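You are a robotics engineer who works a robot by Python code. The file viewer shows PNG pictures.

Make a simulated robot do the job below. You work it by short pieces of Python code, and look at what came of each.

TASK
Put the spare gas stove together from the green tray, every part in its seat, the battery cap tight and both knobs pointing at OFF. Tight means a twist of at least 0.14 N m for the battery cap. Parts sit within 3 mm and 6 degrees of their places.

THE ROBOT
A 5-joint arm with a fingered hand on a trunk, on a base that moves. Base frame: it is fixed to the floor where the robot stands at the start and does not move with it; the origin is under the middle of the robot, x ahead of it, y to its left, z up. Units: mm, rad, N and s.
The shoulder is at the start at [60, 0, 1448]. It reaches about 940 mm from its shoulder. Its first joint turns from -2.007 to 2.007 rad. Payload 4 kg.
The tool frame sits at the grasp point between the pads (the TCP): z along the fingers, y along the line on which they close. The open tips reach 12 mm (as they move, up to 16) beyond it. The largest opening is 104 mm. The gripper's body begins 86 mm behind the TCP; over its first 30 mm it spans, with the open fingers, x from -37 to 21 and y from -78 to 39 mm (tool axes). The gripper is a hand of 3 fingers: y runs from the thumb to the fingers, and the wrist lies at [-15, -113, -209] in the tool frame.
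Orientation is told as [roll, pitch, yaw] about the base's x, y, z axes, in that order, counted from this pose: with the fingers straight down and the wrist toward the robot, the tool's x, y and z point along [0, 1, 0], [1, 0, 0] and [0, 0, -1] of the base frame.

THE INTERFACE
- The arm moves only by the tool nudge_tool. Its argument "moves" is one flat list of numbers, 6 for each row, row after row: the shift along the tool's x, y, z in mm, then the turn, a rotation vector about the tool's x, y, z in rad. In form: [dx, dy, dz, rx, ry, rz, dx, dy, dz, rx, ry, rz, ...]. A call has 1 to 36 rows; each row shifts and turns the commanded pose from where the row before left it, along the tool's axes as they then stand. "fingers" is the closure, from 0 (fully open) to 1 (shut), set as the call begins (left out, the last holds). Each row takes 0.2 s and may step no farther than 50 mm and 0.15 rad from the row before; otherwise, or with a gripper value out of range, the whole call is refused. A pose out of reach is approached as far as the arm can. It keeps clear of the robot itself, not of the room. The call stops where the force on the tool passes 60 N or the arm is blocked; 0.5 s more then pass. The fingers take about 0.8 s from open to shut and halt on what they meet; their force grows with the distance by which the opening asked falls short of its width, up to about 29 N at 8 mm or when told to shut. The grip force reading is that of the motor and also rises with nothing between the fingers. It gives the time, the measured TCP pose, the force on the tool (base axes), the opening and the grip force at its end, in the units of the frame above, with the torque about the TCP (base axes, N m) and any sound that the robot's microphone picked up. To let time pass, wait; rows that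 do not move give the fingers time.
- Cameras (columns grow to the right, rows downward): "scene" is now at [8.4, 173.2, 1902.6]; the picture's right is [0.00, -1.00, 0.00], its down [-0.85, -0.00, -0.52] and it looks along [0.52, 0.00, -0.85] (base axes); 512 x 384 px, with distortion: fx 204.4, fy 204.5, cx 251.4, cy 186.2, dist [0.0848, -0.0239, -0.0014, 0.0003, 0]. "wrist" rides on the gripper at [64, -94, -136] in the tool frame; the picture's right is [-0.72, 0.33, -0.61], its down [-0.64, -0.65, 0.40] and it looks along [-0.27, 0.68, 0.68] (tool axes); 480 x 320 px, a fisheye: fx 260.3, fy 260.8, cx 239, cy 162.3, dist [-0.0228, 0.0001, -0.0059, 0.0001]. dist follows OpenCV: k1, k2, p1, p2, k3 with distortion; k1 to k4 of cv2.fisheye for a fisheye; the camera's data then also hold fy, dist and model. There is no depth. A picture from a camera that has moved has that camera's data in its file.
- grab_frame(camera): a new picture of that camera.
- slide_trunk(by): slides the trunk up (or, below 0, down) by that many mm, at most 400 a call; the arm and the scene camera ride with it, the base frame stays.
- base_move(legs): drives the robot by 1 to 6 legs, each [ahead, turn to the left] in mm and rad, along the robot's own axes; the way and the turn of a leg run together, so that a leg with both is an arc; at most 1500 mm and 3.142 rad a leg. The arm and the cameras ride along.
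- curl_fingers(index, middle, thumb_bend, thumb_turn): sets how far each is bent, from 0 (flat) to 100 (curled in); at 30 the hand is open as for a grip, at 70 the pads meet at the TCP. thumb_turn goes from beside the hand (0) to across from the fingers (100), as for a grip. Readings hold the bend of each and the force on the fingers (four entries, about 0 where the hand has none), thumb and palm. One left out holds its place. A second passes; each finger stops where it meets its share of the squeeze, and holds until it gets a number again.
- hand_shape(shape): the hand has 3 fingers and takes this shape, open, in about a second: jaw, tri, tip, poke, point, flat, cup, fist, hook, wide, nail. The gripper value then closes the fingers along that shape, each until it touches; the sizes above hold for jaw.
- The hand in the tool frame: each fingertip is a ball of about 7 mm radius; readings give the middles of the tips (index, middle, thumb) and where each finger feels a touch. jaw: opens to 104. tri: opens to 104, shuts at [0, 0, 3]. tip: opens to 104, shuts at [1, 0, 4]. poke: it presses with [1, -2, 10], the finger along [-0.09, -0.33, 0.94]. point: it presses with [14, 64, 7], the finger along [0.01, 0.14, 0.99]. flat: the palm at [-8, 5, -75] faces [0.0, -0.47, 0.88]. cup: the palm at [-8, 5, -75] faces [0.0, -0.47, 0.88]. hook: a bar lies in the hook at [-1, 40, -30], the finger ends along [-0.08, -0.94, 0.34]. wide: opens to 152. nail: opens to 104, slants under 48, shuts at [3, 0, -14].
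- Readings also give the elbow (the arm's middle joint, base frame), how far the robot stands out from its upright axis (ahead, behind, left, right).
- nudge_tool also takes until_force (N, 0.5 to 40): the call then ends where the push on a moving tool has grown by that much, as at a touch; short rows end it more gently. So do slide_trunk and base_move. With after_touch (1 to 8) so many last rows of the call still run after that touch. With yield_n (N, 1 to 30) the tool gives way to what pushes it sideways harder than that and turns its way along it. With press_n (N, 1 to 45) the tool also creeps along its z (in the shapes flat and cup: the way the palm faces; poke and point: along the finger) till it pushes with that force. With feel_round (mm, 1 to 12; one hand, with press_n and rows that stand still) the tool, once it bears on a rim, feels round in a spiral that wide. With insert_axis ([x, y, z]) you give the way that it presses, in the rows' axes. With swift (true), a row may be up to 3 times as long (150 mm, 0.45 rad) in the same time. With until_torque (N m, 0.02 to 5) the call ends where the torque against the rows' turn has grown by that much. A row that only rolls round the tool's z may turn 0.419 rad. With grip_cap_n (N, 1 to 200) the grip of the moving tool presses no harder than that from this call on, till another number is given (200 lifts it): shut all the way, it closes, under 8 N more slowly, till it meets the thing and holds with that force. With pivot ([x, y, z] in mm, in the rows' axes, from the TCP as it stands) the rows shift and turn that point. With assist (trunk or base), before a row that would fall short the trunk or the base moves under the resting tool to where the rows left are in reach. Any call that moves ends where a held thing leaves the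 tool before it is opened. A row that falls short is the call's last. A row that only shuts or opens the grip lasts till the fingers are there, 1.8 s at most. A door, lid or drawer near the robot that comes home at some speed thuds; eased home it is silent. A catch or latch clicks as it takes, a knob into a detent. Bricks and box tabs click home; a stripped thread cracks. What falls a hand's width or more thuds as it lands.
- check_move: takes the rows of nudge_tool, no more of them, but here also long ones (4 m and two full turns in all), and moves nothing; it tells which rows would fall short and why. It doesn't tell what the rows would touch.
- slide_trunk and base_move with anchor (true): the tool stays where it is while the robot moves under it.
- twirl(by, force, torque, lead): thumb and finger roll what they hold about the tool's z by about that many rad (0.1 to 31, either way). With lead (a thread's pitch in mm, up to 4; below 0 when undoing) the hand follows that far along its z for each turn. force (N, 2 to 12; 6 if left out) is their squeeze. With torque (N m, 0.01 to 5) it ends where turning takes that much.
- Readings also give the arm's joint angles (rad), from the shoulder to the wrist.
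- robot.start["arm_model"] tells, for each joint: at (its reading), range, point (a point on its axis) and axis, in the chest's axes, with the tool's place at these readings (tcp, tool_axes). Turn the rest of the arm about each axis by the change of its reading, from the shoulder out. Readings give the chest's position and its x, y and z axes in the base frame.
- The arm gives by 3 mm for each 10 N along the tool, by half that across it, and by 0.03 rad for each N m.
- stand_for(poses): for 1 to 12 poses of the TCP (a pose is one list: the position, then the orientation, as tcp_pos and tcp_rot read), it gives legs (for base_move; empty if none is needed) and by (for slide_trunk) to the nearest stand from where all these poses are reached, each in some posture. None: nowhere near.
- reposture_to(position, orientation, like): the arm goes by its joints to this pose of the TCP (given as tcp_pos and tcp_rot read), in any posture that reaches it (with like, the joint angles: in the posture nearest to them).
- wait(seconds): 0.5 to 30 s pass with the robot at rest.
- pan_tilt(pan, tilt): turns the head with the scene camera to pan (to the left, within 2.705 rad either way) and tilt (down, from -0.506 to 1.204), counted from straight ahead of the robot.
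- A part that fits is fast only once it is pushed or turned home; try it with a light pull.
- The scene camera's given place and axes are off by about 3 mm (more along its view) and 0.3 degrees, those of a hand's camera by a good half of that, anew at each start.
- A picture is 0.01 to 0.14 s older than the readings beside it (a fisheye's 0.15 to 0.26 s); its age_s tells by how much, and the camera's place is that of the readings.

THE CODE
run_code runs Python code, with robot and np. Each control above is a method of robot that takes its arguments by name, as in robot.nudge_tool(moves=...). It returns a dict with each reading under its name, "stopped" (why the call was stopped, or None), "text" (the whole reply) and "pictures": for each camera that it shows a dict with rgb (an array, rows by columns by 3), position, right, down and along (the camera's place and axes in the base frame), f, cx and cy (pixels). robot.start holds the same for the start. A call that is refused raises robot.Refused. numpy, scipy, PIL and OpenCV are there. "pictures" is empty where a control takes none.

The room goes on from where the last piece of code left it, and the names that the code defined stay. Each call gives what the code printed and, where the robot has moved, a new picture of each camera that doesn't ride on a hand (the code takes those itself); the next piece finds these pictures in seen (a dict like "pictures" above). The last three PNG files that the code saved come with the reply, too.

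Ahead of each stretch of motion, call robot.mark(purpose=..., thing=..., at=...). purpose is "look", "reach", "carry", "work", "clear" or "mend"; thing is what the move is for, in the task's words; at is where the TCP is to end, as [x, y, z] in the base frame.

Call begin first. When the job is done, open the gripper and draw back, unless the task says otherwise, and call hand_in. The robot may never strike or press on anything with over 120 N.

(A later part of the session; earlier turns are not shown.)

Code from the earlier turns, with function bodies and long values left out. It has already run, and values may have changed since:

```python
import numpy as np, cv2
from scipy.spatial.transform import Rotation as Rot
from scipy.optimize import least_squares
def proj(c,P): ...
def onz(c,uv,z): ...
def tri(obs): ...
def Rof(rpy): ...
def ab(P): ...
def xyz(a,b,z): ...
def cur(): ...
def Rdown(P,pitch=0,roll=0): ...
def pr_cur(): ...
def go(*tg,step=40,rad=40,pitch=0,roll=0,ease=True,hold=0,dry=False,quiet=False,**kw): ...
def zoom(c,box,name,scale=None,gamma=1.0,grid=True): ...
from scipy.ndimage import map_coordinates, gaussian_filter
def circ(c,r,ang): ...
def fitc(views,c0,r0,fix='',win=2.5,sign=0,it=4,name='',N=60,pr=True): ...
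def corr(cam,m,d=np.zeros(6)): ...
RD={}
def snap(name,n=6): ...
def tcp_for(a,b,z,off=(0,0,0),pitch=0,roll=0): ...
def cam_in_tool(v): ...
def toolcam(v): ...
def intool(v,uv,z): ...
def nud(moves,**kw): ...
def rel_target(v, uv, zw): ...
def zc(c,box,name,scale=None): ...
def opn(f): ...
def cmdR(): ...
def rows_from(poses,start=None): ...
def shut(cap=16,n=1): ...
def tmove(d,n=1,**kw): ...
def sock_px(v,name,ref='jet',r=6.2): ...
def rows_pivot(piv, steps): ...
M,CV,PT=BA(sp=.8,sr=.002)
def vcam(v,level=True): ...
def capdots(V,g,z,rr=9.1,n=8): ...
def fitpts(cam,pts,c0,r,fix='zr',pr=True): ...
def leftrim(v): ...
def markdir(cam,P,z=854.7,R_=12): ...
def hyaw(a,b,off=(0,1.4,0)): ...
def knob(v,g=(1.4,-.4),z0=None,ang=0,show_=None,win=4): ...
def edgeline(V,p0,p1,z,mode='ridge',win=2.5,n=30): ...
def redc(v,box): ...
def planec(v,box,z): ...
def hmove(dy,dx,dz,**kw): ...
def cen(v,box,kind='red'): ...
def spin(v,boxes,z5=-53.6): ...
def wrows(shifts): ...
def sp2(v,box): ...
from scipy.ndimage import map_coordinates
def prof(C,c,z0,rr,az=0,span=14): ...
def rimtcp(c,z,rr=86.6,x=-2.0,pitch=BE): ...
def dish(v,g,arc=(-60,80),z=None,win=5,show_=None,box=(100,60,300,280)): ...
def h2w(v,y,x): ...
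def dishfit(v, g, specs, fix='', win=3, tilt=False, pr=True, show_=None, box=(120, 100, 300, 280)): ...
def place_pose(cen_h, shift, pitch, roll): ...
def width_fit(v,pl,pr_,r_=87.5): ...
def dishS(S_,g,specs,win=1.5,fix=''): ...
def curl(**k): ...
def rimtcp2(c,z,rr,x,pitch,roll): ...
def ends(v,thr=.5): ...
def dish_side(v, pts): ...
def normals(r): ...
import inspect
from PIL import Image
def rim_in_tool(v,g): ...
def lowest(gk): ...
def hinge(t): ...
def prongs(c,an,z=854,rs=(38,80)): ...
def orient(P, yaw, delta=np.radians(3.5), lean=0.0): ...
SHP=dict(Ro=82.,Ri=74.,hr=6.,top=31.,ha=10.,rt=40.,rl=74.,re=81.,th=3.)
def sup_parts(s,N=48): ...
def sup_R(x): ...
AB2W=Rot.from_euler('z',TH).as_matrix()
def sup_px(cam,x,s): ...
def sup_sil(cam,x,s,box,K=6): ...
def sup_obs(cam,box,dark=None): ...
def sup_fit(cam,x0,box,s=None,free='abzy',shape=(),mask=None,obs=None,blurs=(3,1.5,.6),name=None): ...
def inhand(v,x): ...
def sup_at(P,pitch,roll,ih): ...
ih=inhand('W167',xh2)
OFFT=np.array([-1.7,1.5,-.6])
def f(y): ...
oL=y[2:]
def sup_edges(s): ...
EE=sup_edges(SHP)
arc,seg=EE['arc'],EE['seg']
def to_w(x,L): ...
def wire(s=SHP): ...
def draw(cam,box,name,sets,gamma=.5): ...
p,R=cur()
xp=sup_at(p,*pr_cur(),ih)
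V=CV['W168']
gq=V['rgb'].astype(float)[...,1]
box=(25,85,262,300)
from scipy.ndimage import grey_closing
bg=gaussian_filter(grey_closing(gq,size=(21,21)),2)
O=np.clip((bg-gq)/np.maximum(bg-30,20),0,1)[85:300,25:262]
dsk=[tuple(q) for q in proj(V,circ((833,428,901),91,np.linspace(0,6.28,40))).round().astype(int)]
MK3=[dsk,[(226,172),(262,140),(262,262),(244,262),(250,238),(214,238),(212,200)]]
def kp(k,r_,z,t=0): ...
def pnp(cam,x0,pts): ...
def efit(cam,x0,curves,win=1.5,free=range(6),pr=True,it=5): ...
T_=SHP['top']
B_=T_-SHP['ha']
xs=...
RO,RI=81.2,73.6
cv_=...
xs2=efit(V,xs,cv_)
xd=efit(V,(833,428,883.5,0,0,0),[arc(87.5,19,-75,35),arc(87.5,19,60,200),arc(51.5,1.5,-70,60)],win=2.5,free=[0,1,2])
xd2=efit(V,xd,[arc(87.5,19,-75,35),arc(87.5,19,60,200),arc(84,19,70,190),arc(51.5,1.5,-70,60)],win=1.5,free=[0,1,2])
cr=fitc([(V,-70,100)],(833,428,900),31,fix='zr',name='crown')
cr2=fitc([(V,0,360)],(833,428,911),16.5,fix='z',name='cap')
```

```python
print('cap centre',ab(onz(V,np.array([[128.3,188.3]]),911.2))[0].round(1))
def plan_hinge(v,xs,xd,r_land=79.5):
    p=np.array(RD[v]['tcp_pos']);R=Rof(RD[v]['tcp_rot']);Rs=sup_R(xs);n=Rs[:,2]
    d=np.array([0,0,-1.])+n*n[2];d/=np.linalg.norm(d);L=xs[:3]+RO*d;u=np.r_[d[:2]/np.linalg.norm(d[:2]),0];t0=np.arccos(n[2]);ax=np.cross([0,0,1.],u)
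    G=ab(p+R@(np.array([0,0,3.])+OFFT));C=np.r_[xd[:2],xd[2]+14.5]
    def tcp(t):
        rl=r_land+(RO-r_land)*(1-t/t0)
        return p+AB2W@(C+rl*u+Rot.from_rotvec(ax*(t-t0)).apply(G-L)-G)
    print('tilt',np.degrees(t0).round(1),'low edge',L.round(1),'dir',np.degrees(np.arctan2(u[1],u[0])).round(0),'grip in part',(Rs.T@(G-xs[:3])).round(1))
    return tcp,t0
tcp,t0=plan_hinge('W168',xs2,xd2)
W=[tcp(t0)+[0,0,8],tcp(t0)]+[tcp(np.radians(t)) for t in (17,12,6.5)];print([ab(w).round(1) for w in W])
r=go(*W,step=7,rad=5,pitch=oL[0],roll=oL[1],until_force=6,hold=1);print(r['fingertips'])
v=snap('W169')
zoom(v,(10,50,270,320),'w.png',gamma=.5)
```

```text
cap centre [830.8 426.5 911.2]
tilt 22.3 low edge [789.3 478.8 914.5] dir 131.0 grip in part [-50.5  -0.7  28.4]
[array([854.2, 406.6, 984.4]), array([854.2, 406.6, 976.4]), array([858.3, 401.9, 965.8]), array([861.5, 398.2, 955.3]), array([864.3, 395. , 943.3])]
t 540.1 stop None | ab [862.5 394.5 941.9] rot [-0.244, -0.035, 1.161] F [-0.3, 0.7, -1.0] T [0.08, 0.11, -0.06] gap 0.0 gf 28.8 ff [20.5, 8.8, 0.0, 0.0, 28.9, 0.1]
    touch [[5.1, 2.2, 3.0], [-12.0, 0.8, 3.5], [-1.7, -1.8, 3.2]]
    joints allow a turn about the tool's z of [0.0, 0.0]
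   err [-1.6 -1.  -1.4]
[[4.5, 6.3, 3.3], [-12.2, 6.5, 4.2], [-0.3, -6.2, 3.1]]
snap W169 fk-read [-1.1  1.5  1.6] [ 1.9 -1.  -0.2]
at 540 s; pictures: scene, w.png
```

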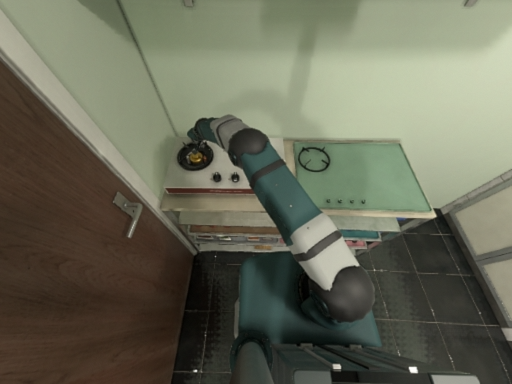

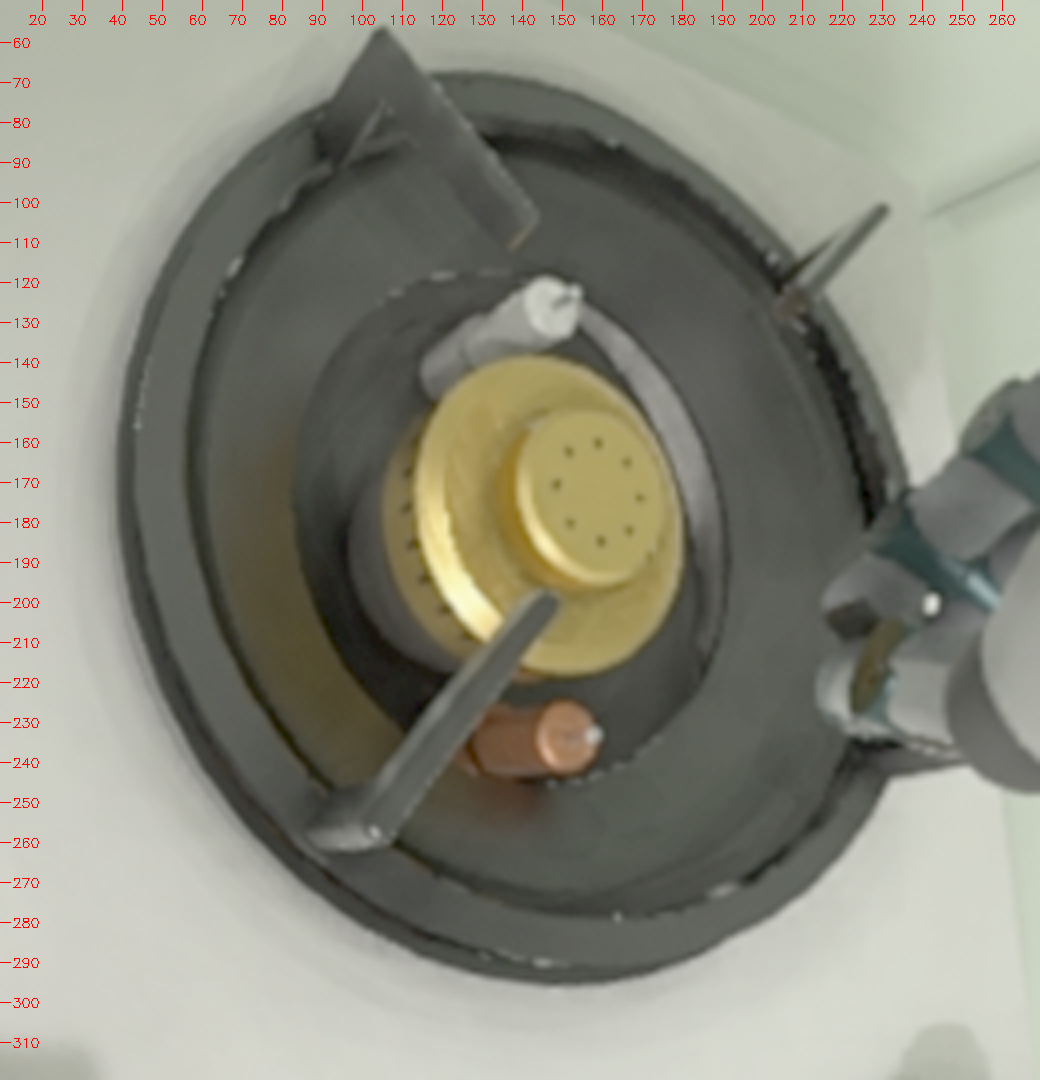

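```python
V=CV['W169'];box=(25,45,262,305)
xs=pnp(V,(834,428,907,np.radians(133),-.08,-.07),[(kp(0,80.5,T_),(105.3,57.3)),(kp(0,40.3,T_),(143.2,103.3)),(kp(0,40.3,B_),(137,111.3)),(kp(1,40.3,T_),(146.8,198.3)),(kp(1,80.5,T_),(103,259)),(kp(3,80.5,T_),(230.6,101)),(kp(3,40.3,B_),(204.5,128.5)),(kp(2,40.3,B_),(216.5,204.7))])
cv2_=[arc(RO,6,-120,-95),arc(RO,6,-85,-50),arc(RO,6,135,165),arc(RI,6,10,80),arc(RI,6,-80,-12),seg(1,(42,-1.4,T_),(78,-1.4,T_)),seg(1,(42,1.4,T_),(60,1.4,T_)),seg(0,(44,-1.4,T_),(79,-1.4,T_)),seg(3,(62,-1.4,T_),(79,-1.4,T_),6)]
xs2=efit(V,xs,cv2_)
xd2=efit(V,(833,428,883,0,0,0),[arc(87.5,19,100,130),arc(87.5,19,140,245),arc(51.5,1.5,-90,60)],win=2.5,free=[0,1,2])
draw(V,box,'f.png',[(to_w(xs2,wire()),(255,0,255)),(to_w(xd2,np.vstack([arc(87.5,19,0,360),arc(84,19,0,360),arc(51.5,1.5,0,360)])),(0,255,255))])
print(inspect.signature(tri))
for z in (905,907,909,911): print(z,[ab(onz(CV[k],np.array([q]),z))[0].round(1) for k,q in (('W168',(128.3,188.3)),('W169',(159,172.5)),('W163',(186.3,189.3)),('W160',(156,255)))])
```

```text
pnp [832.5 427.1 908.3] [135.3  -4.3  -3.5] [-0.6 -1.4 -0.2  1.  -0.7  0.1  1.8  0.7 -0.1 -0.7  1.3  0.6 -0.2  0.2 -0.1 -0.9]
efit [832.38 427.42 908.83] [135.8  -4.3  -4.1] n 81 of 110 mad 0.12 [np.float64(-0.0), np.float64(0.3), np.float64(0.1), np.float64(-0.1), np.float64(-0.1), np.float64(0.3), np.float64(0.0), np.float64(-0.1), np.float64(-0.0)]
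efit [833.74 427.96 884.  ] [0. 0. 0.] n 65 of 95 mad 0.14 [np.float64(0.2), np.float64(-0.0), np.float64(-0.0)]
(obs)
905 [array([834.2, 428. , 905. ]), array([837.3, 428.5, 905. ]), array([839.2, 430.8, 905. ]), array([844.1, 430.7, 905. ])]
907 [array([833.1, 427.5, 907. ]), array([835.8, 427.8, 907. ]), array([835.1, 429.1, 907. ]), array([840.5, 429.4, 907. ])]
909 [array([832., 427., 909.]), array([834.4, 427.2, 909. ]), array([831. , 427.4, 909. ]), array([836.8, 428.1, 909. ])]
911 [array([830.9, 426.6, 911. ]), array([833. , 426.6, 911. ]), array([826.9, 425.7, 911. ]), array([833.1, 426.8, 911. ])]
at 540 s; pictures: f.png
```

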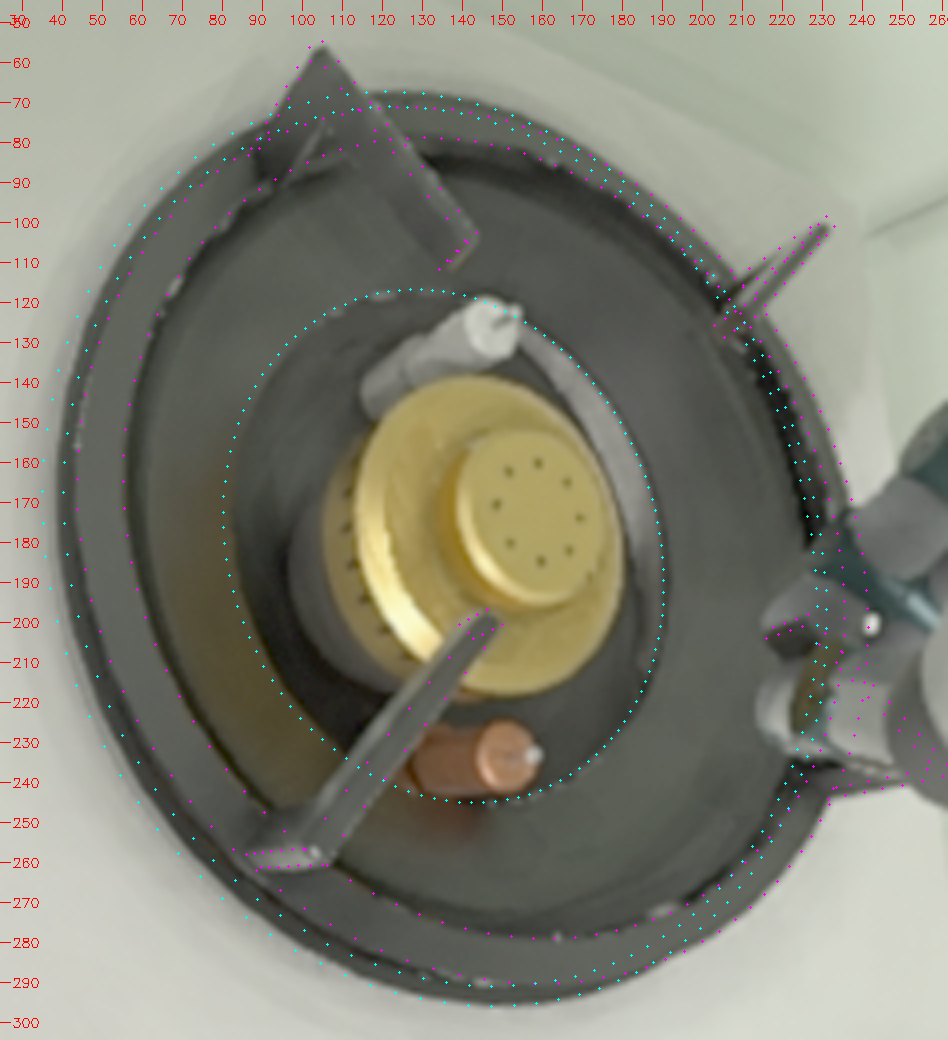

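```python
V=snap('W169b',16)
xd2=efit(V,(834.5,427,881.5,0,0,0),[arc(87.5,19,145,200),arc(87.5,11,225,245),arc(51.5,1.5,-90,-5),arc(51.5,1.5,45,200)],win=2.,free=[0,1,2],it=7)
draw(V,box,'f.png',[(to_w(xd2,np.vstack([arc(87.5,19,0,360),arc(87.5,11,180,300),arc(51.5,1.5,0,360)])),(0,255,255))])
c_=dict(V);c_['rgb']=np.clip((V['rgb'].astype(float)-5)*3.2,0,255).astype(np.uint8)
zoom(c_,(30,55,150,175),'w.png',gamma=.8)
zoom(c_,(110,55,245,185),'s.png',gamma=.8)
```

```text
snap W169b fk-read [-1.1  1.5  1.6] [ 1.9 -1.  -0.2]
efit [836.11 428.74 881.57] [0. 0. 0.] n 80 of 103 mad 0.2 [np.float64(-0.0), np.float64(-0.1), np.float64(-0.1), np.float64(-0.0)]
at 540 s; pictures: f.png, w.png, s.png
```

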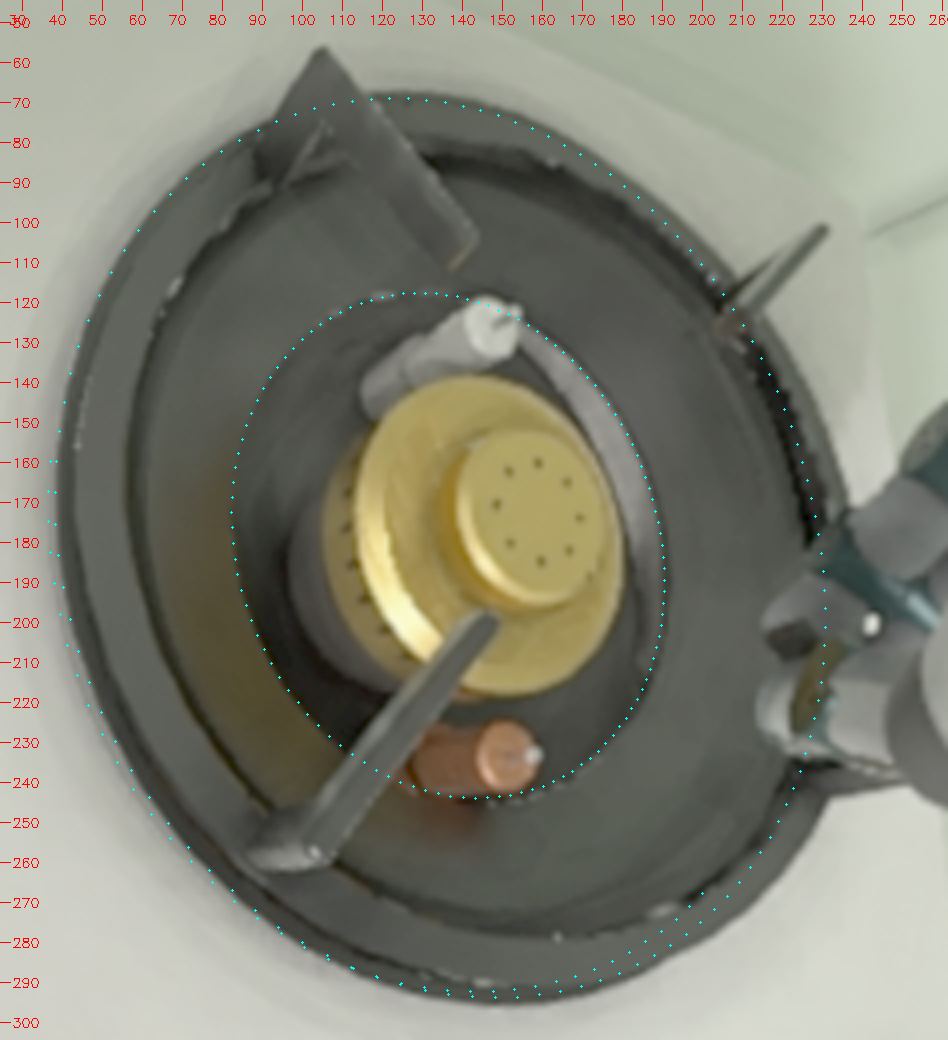

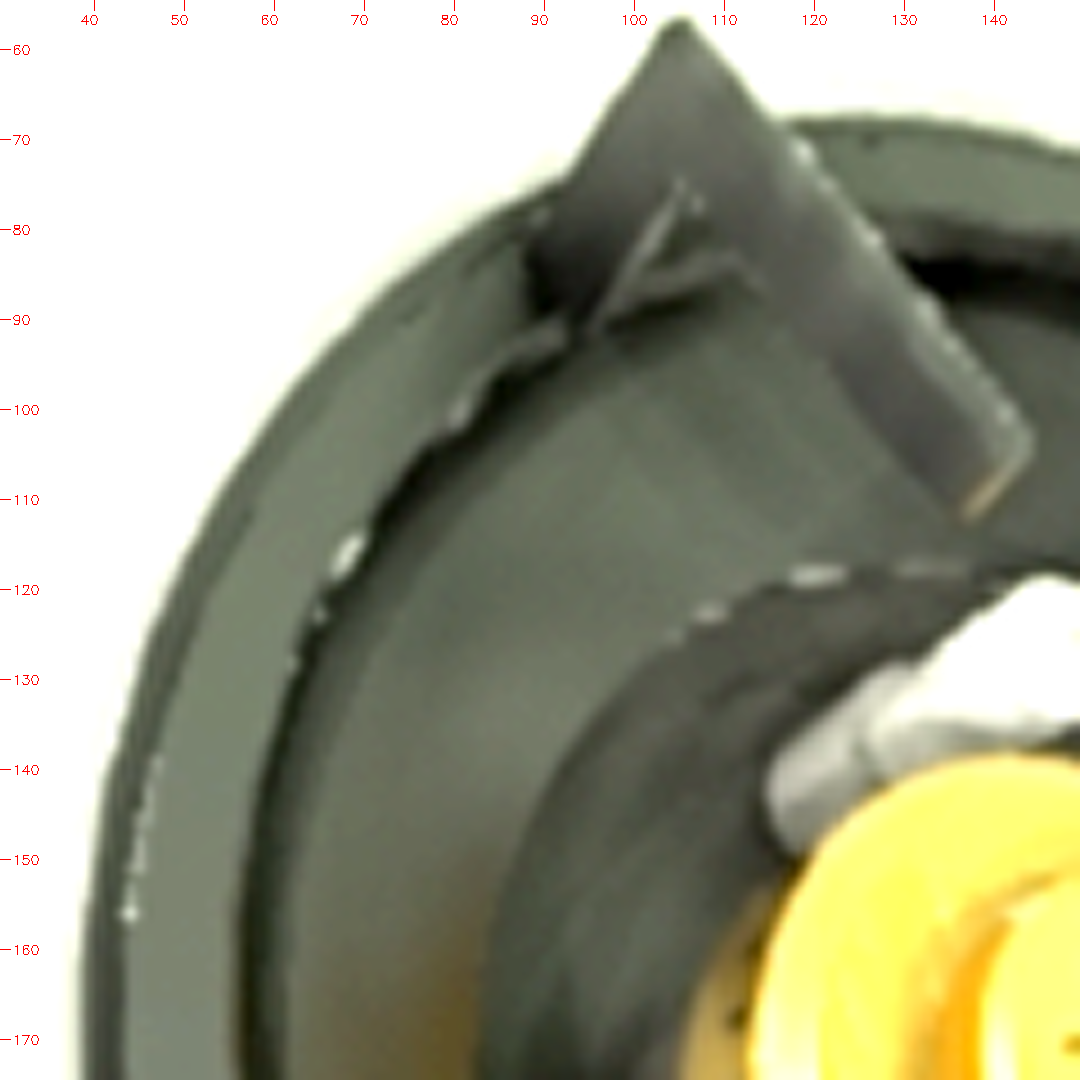

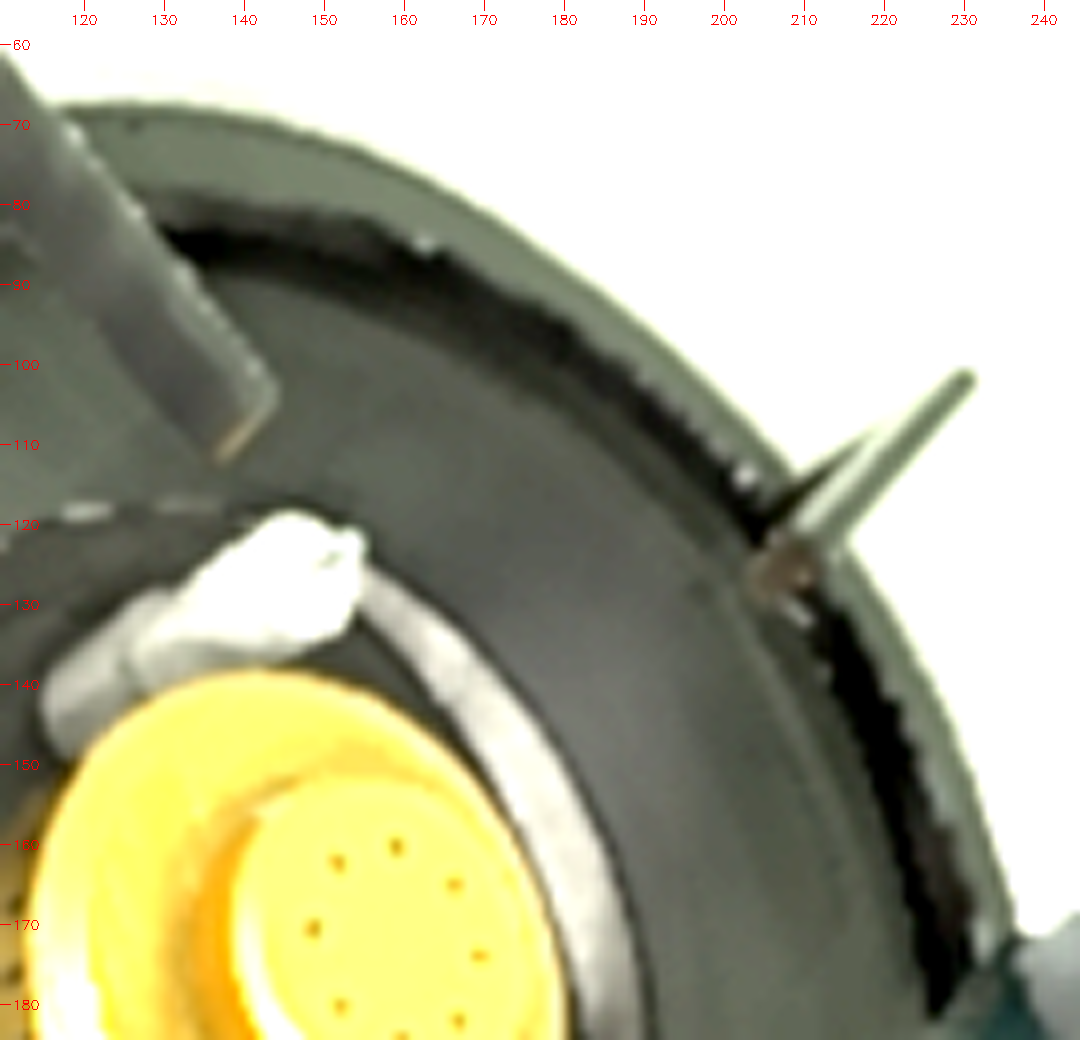

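```python
def wmove(steps):
    R=cmdR()[0];mv=[]
    for d in steps: mv+=list(R.T@(AB2W@np.array(d,float)))+[0,0,0]
    return mv
r=nud(wmove([(1.4,-.8,-3),(1.2,-1,-4),(.9,-.8,-3.5),(.4,-.4,-2.5),(0,0,-2),(0,0,-1.5),(0,0,0)]),until_force=4);print(r['fingertips'])
V=snap('W170',12)
SC=1.022
def scaled(L): return L*SC
cv3=[scaled(c) for c in [arc(RO,6,-120,-95),arc(RO,6,-85,-50),arc(RO,6,135,165),arc(RI,6,10,80),arc(RI,6,100,160),arc(RI,6,-80,-12),seg(1,(42,-1.4,T_),(78,-1.4,T_)),seg(1,(42,1.4,T_),(60,1.4,T_)),seg(0,(44,-1.4,T_),(79,-1.4,T_)),seg(3,(62,-1.4,T_),(79,-1.4,T_),6)]]
box=(25,35,262,305)
zoom(V,box,'w.png',gamma=.45)
```

```text
t 542.1 stop stopped in row 7: the force on the tool changed by as much as was asked; the commanded pose now lies on the row's line, as far along as the tool got | ab [867.3 393.4 929.1] rot [-0.248, -0.03, 1.161] F [0.4, -0.3, 0.9] T [0.06, 0.06, -0.02] gap 0.0 gf 29.5 ff [20.0, 9.1, 0.1, 0.0, 29.0, 0.1]
    touch [[4.9, 1.5, 2.7], [-11.3, 1.2, 4.6], [-2.5, -1.5, 2.7]]
    joints allow a turn about the tool's z of [0.0, 0.0]
    stopped in row 7 the force on the tool changed by as much as was asked; the commanded pose now lies on the row's line, as far along as the tool got
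[[4.5, 6.3, 3.3], [-12.2, 6.5, 4.2], [-2.2, -6.8, 3.0]]
snap W170 fk-read [-1.5 -0.3  1.2] [ 0.8  1.1 -0.1]
at 542 s; pictures: scene, w.png
```

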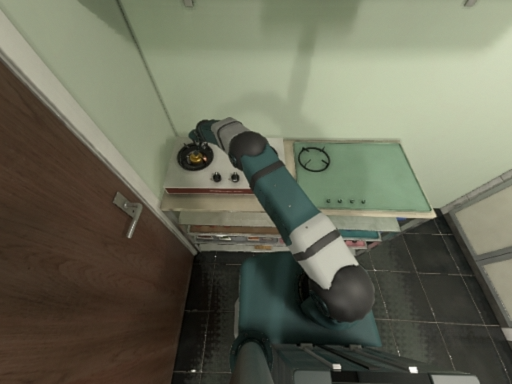

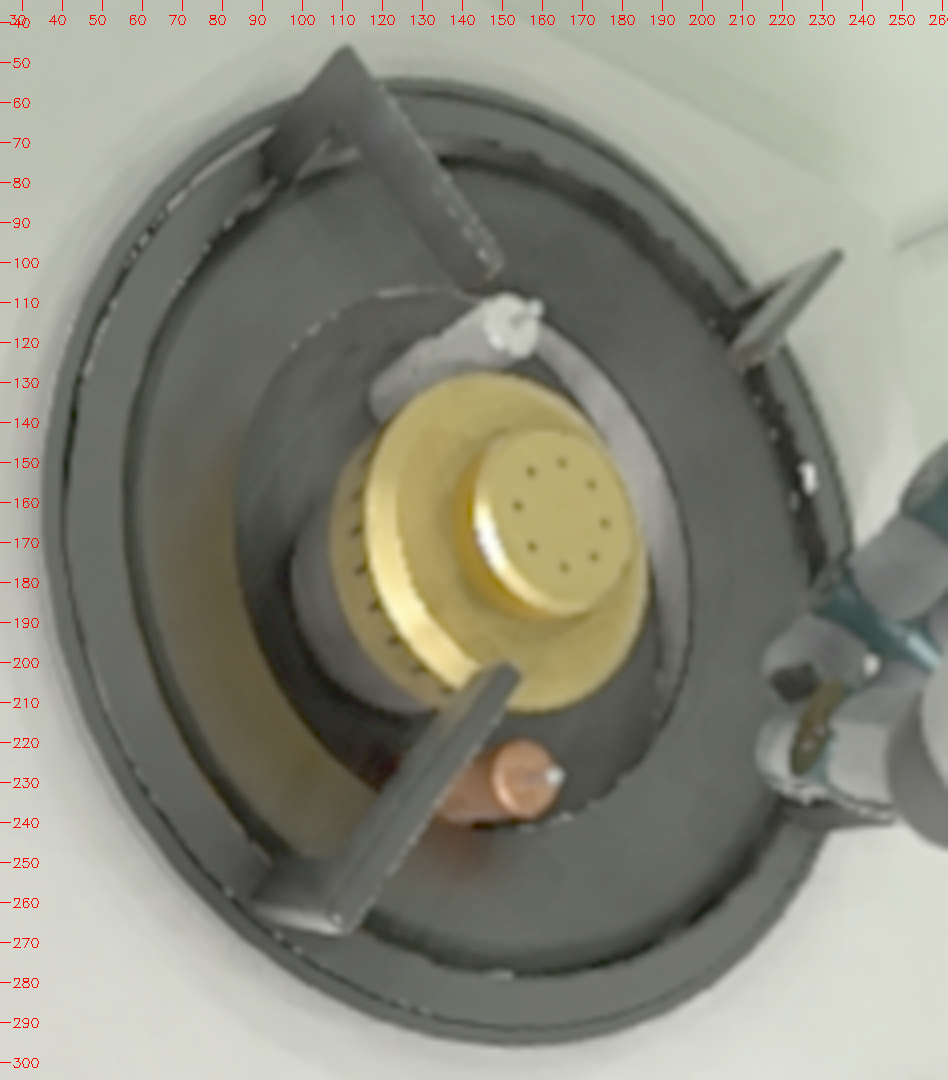

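```python
def pnp2(cam,x0,pts): return pnp(cam,x0,[(p*SC,q) for p,q in pts])
xs=pnp2(V,(836,428,897,np.radians(136),0,0),[(kp(0,80.5,T_),(111.2,47.3)),(kp(0,40.3,T_),(149.7,101)),(kp(1,40.3,T_),(154,202.5)),(kp(1,80.5,T_),(110,265.3)),(kp(3,80.5,T_),(234,97.7)),(kp(3,40.3,B_),(208.5,125)),(kp(2,40.3,B_),(217.5,205))])
xs2=efit(V,xs,cv3)
xd2=efit(V,(836,428.7,882,0,0,0),[arc(87.5,19,145,200),arc(87.5,19,60,110),arc(87.5,11,225,245),arc(51.5,1.5,-90,-5),arc(51.5,1.5,45,200)],win=2.,free=[0,1,2],it=7)
draw(V,box,'f.png',[(to_w(xs2,wire()*SC),(255,0,255)),(to_w(xd2,np.vstack([arc(87.5,19,0,360),arc(51.5,1.5,0,360)])),(0,255,255))])
print('ring over dish base',xs2[2]-xd2[2],'offset',(xs2-xd2)[:2].round(1))
for z in (905,907,909): print(z,ab(onz(V,np.array([(164.7,163)]),z))[0].round(1))
```

```text
pnp [835.1 426.5 895.7] [136.9   0.    0.1] [-0.3 -0.3 -0.2  0.1  0.4 -0.1  0.   0.1  1.8  0.4 -0.7  0.8 -0.2 -1.2]
efit [833.78 426.44 897.52] [136.7   0.2   0.1] n 102 of 130 mad 0.2 [np.float64(-0.2), np.float64(0.0), np.float64(0.2), np.float64(-0.1), np.float64(-0.1), np.float64(0.1), np.float64(-0.1), np.float64(0.4), np.float64(-0.1), None]
efit [837.89 429.23 880.22] [0. 0. 0.] n 71 of 119 mad 0.24 [np.float64(-0.1), np.float64(0.0), np.float64(-0.1), np.float64(0.0), np.float64(0.1)]
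ring over dish base 17.294039893079457 offset [-4.1 -2.8]
905 [835.2 428.5 905. ]
907 [833.7 427.8 907. ]
909 [832.2 427.  909. ]
at 542 s; pictures: f.png
```

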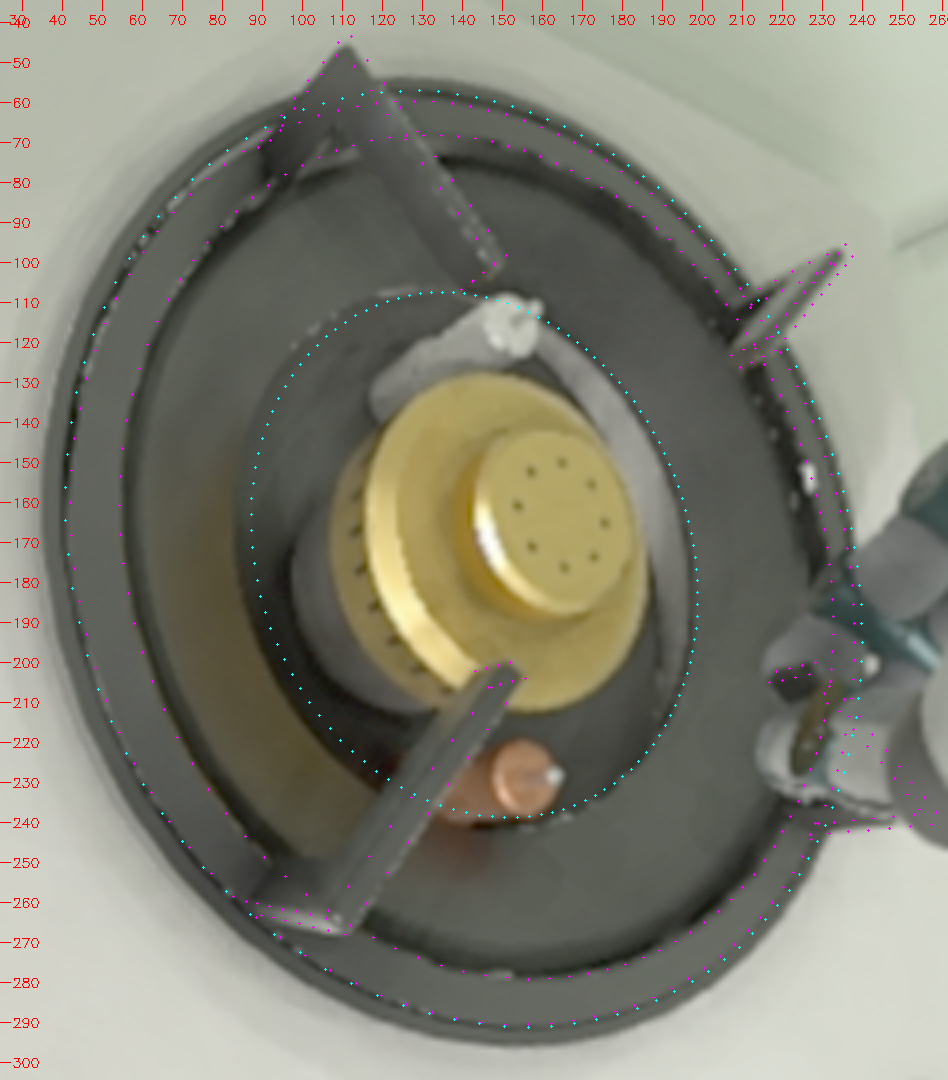

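```python
DCV=[arc(87.5,19,145,200),arc(87.5,19,20,110),arc(87.5,11,225,245),arc(51.5,1.5,-90,-5),arc(51.5,1.5,45,200)]
xd2=efit(V,(834,427.3,883,0,0,0),DCV,win=1.5,free=[0,1,2],it=7)
print('ring over dish base',xs2[2]-xd2[2],'offset',(xs2-xd2)[:2].round(1))
draw(V,box,'f.png',[(to_w(xd2,np.vstack([arc(87.5,19,0,360),arc(51.5,1.5,0,360)])),(0,255,255))])
robot.mark(purpose='clear',thing='first pan support',at=[float(x) for x in cur()[0]+[0,0,45]])
r=nud(wmove([(0,0,0),(0,0,1),(0,0,5),(0,0,12),(0,-2,16),(0,-3,10)]),fingers=.80)
V=snap('W171',12)
zoom(V,(25,60,262,305),'w.png',gamma=.45)
```

```text
efit [833.7  427.81 884.11] [0. 0. 0.] n 104 of 133 mad 0.2 [np.float64(-0.1), np.float64(0.0), np.float64(-0.1), np.float64(-0.0), np.float64(0.3)]
ring over dish base 13.403315099441784 offset [ 0.1 -1.4]
t 544.4 stop None | ab [866.4 389.4 974. ] rot [-0.252, -0.03, 1.158] F [0.4, 0.0, 0.5] T [-0.02, -0.04, 0.01] gap 20.4 gf 0.0 ff [0.1, 0.0, 0.1, 0.0, 0.0, 0.0]
    joints allow a turn about the tool's z of [0.0, 0.0]
snap W171 fk-read [ 1.2 -0.8  0.4] [ 2.8  0.8 -0.8]
at 544 s; pictures: scene, f.png, w.png
```

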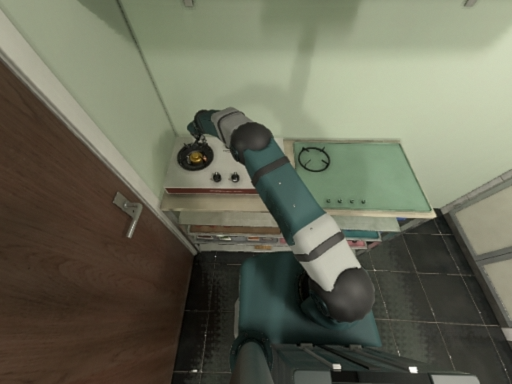

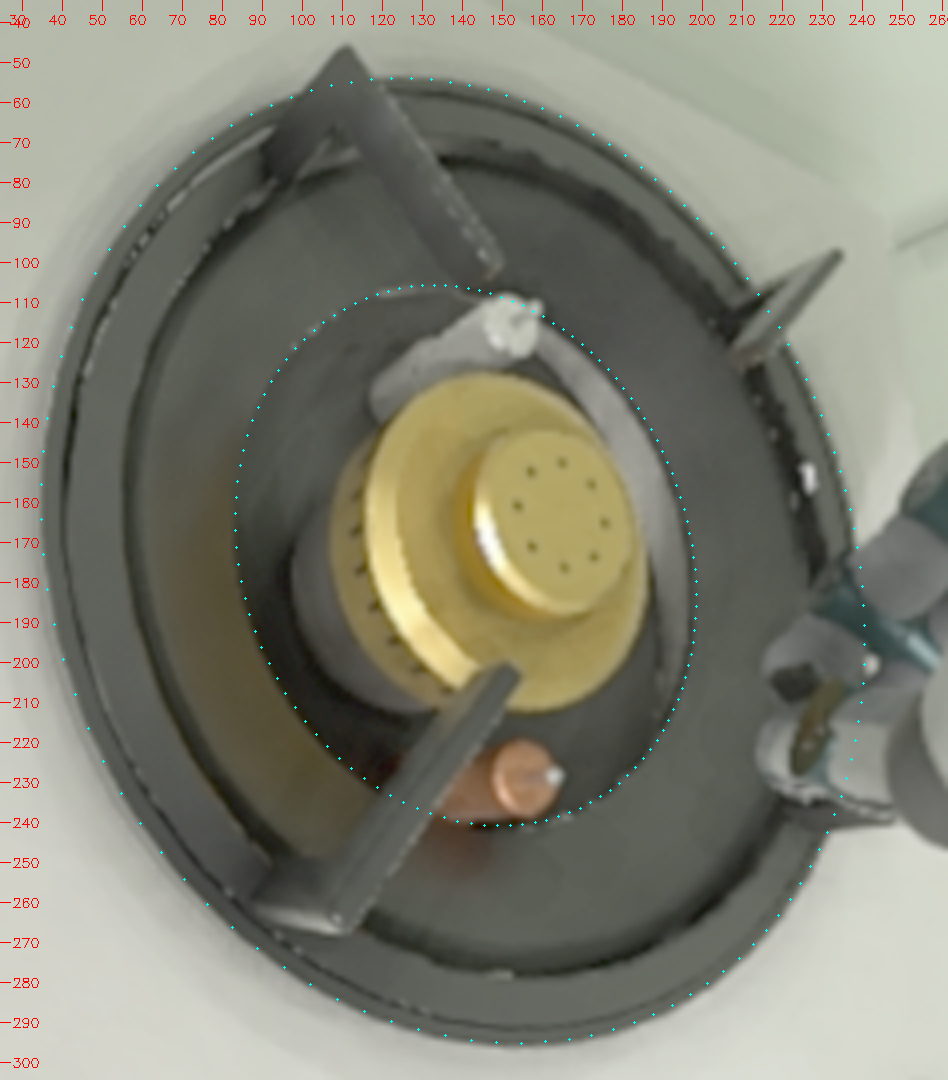

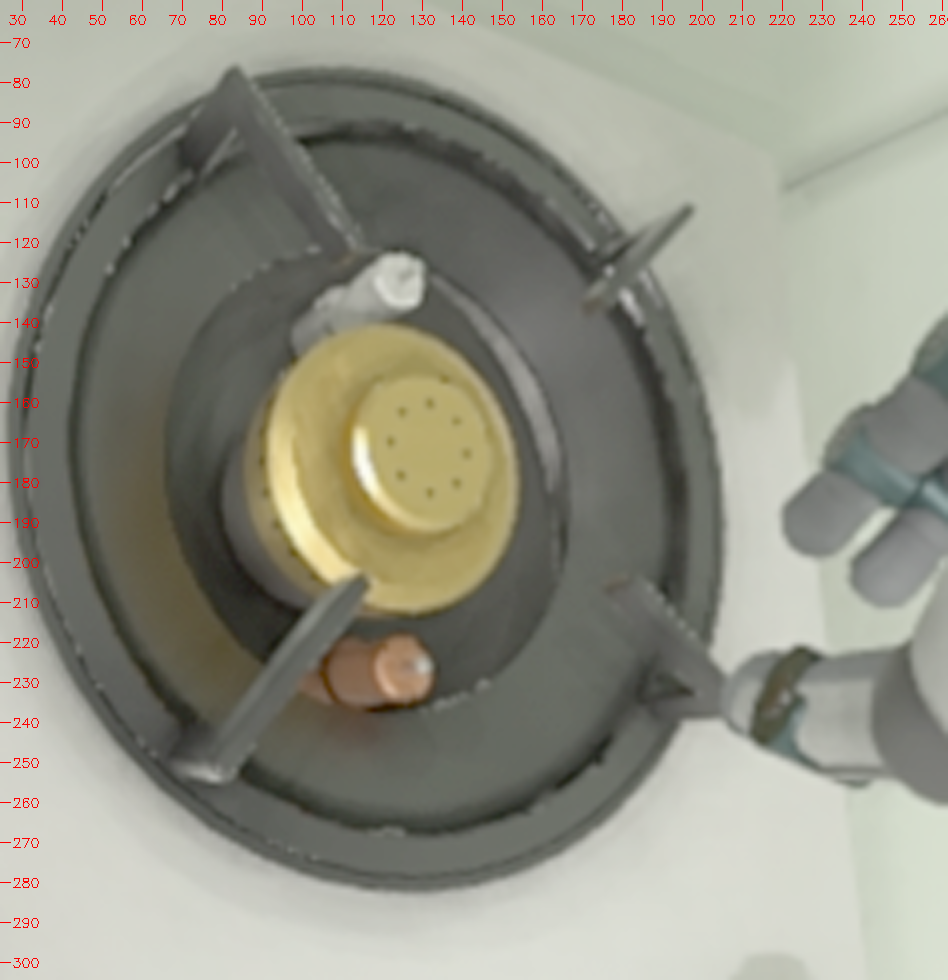

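```python
S1=np.array([874.5,-182.]);an=np.radians(225)
Pg=xyz(S1[0]+51*np.cos(an),S1[1]+51*np.sin(an),858.5)
o1=orient(Pg,np.radians(225+90+18));print(np.degrees(o1),'x up',np.degrees(np.arcsin(Rdown(Pg,*o1)[2,0])).round(1))
H=Pg+[0,0,32]
W=[xyz(850,250,978),xyz(835,-60,965),xyz(838,-208,922),H]
print(go(*W,step=42,rad=60,pitch=o1[0],roll=o1[1],dry=True)['text'][:200])
robot.mark(purpose='reach',thing='second pan support, by a prong',at=[float(x) for x in Pg])
r=go(*W,step=40,rad=60,pitch=o1[0],roll=o1[1],fingers=.76,hold=1)
V=snap('W172')
im=(255*(np.clip(V['rgb'].astype(float)/255,0,1))**.7).astype(np.uint8)
Image.fromarray(im).resize((1440,960),Image.BICUBIC).save('w.png')
```

```text
[ 3.939 10.071] x up 6.6
every row is in reach
fingertips at the last pose, as now bent (base frame): [[885.0, 29.0, 887.0], [882.0, 13.0, 885.0], [849.0, 30.0, 886.0]]
t 548.4 stop None | ab [ 838.1 -220.7  889.4] rot [0.113, -0.058, -0.192] F [1.2, 0.5, 1.0] T [0.03, -0.01, -0.04] gap 22.4 gf 0.1 ff [0.0, 0.0, 0.1, 0.1, 0.0, 0.0]
    joints allow a turn about the tool's z of [0.0, 0.0]
   err [ 0.4 -2.6 -1.1]
snap W172 fk-read [-0.6  0.8 -0.2] [-0.1 -0.2 -0.6]
at 548 s; pictures: scene, w.png
```

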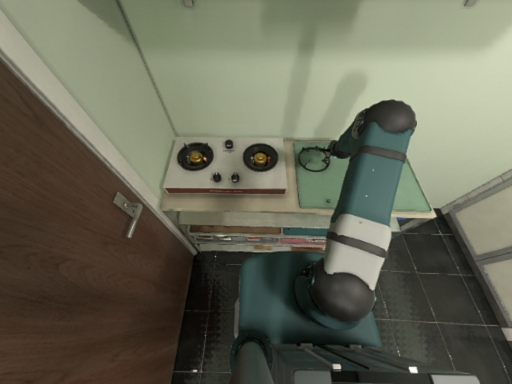

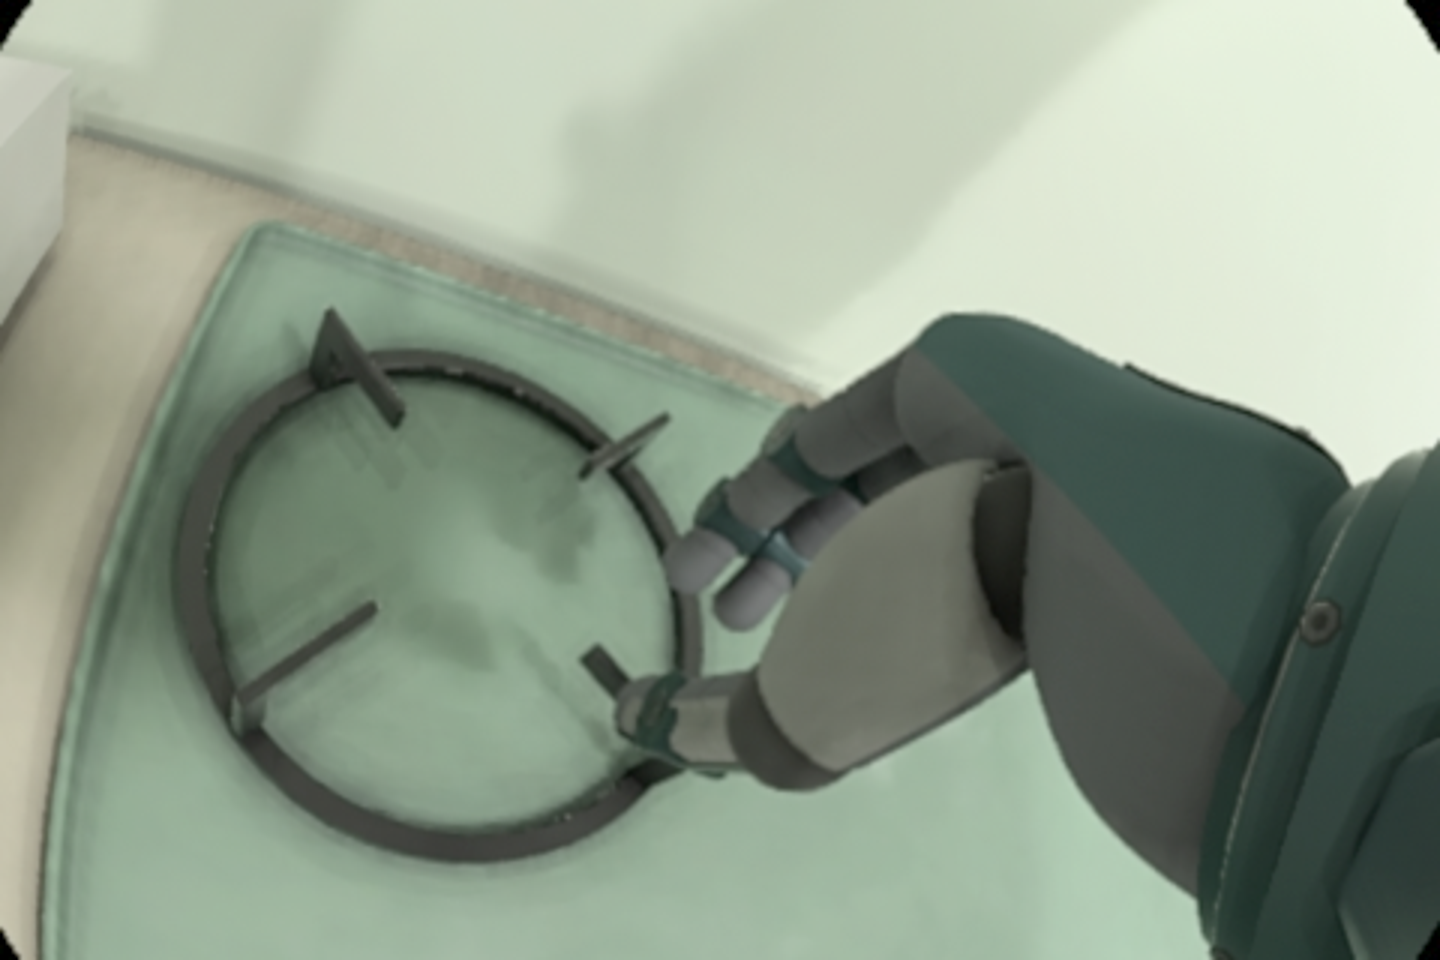

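```python
MK=[[(203,222),(260,222),(260,265),(203,262)],[(220,165),(260,150),(260,215),(220,200)]]
x1s,_=sup_fit(V,(874.5,-182,826,np.radians(45),0,0),(50,95,245,295),mask=MK,free='abzy',name='f.png')
x1p=pnp2(V,x1s,[(kp(0,80.5,T_),(110.3,103.5)),(kp(1,40.3,T_),(124,202.3)),(kp(1,80.5,T_),(80,234)),(kp(3,80.5,T_),(222,138)),(kp(3,40.3,B_),(193.5,158.5)),(kp(2,40.3,B_),(193.7,219)),(kp(2,40.3,T_),(199.3,215.3))])
print('left rim inner',[ab(onz(V,np.array([q]),829))[0].round(0) for q in ((45,170),(30,215),(58,135))])
```

```text
support [ 874.2 -183.3  824.4] yaw 44.8 tilt [0. 0.] {} res 693.3
pnp [ 876.4 -185.6  819.4] [45.1 -0.4 -0.3] [-1.1 -0.1  1.1 -0.2  0.  -0.3  1.2 -0.4 -0.5  0.9  0.2  0.2 -0.7  0. ]
left rim inner [array([870., -87., 829.]), array([830., -84., 829.]), array([906., -88., 829.])]
at 548 s; pictures: f.png
```

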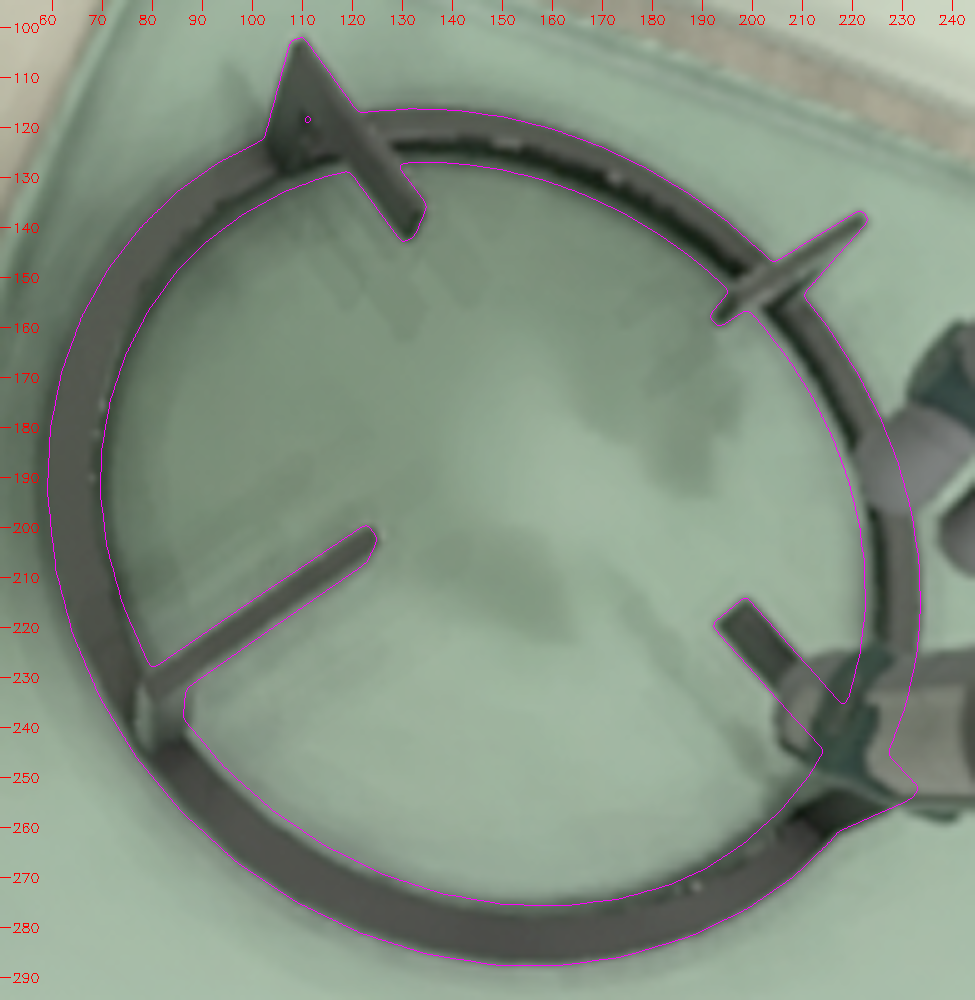

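```python
Rg=Rdown(cur()[0],*o1);Pg=xyz(836.2,-218.6,0)-Rg@[0,-.5,3.6];Pg[2]=857.6;print(ab(Pg).round(1))
r=go(Pg+[0,0,12],Pg,step=9,rad=6,pitch=o1[0],roll=o1[1],hold=1)
V=snap('W173')
MK=[[(200,215),(270,215),(270,265),(200,262)],[(220,165),(270,150),(270,215),(220,200)]]
x1s,_=sup_fit(V,x1s,(45,70,262,300),mask=MK,free='abzy')
p,R=cur();print('tip of prong in tool',(R.T@(to_w(x1s,np.array([kp(2,40.3,30.9)]))[0]-p)-OFFT).round(1),'outer',(R.T@(to_w(x1s,np.array([kp(2,63,30.9)]))[0]-p)-OFFT).round(1))
```

```text
[ 836.3 -219.1  857.6]
t 549.9 stop None | ab [ 837.4 -217.7  856.9] rot [0.113, -0.058, -0.19] F [-0.1, -0.1, 0.2] T [0.02, 0.0, 0.05] gap 22.4 gf 0.0 ff [0.0, 0.1, 0.1, 0.0, 0.0, 0.0]
    joints allow a turn about the tool's z of [0.0, 0.0]
   err [ 0.7  1.7 -0.7]
snap W173 fk-read [-0.  -0.5  0.6] [ 1.2 -0.2 -2.2]
support [ 874.1 -182.7  824.5] yaw 45.1 tilt [0. 0.] {} res 961.3
tip of prong in tool [10.9  2.9  3.4] outer [-10.5  -4.    0.5]
at 550 s; pictures: scene
```

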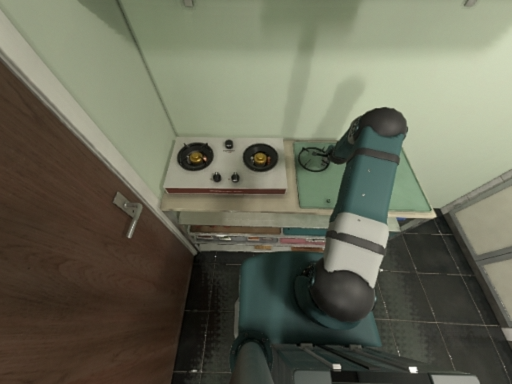

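```python
r=nud([-1.6,-.4,-1.6,0,0,0, 0,0,0,0,0,0])
r=shut(29,2)
robot.mark(purpose='carry',thing='second pan support onto the right drip dish',at=[float(x) for x in xyz(815,55,930)])
r=nud(wmove([(0,0,3),(0,0,7),(0,0,10),(0,0,10),(0,0,6),(0,0,2),(0,0,0)]));print(r['fingertips'])
V=snap('W174')
MK2=[[(210,185),(270,150),(270,262),(210,245)]]
xh,_=sup_fit(V,x1s+[-7,6,33,.2,-.13,.1],(35,70,262,310),mask=MK2,free='abzypq',name='f.png',blurs=(6,4,2,.8))
```

```text
t 550.4 stop None | ab [ 836.  -219.7  858.5] rot [0.111, -0.058, -0.192] F [0.2, -0.5, 0.2] T [-0.01, 0.01, -0.02] gap 22.4 gf 0.1 ff [0.0, 0.1, 0.0, 0.0, 0.1, 0.1]
    joints allow a turn about the tool's z of [0.0, 0.0]
t 552.6 stop None | ab [ 835.2 -219.3  859.1] rot [0.111, -0.058, -0.192] F [0.3, 0.1, -0.2] T [-0.04, -0.01, -0.04] gap 0.9 gf 28.7 ff [17.5, 8.3, 0.1, 0.1, 25.7, 0.1]
    mean force [-0.03, -0.14, -0.24]
    touch [[6.3, 2.5, 4.1], [-8.7, -0.5, 1.8], [-0.7, -2.6, 1.6]]
    joints allow a turn about the tool's z of [0.0, 0.0]
   tips [[5.2, 6.5, 3.8], [-9.5, 4.2, 2.7], [0.4, -6.8, 2.3]]
t 554.7 stop None | ab [ 836.  -217.8  896.6] rot [0.115, -0.06, -0.195] F [-0.3, -0.4, -2.4] T [-0.09, 0.01, -0.01] gap 1.3 gf 29.0 ff [16.2, 10.4, 0.1, 0.0, 26.7, 0.1]
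    touch [[6.5, 2.5, 3.2], [-8.3, 0.1, 1.9], [0.1, -3.9, 1.6]]
    joints allow a turn about the tool's z of [0.0, 0.0]
[[5.2, 6.5, 3.8], [-9.0, 3.5, 2.4], [0.4, -6.8, 2.3]]
snap W174 fk-read [-0.5 -1.1 -0.1] [0.1 0.3 0.1]
support [ 863.9 -179.2  857.4] yaw 53.8 tilt [-7.3  6.6] {} res 665.8
at 555 s; pictures: scene, f.png
```

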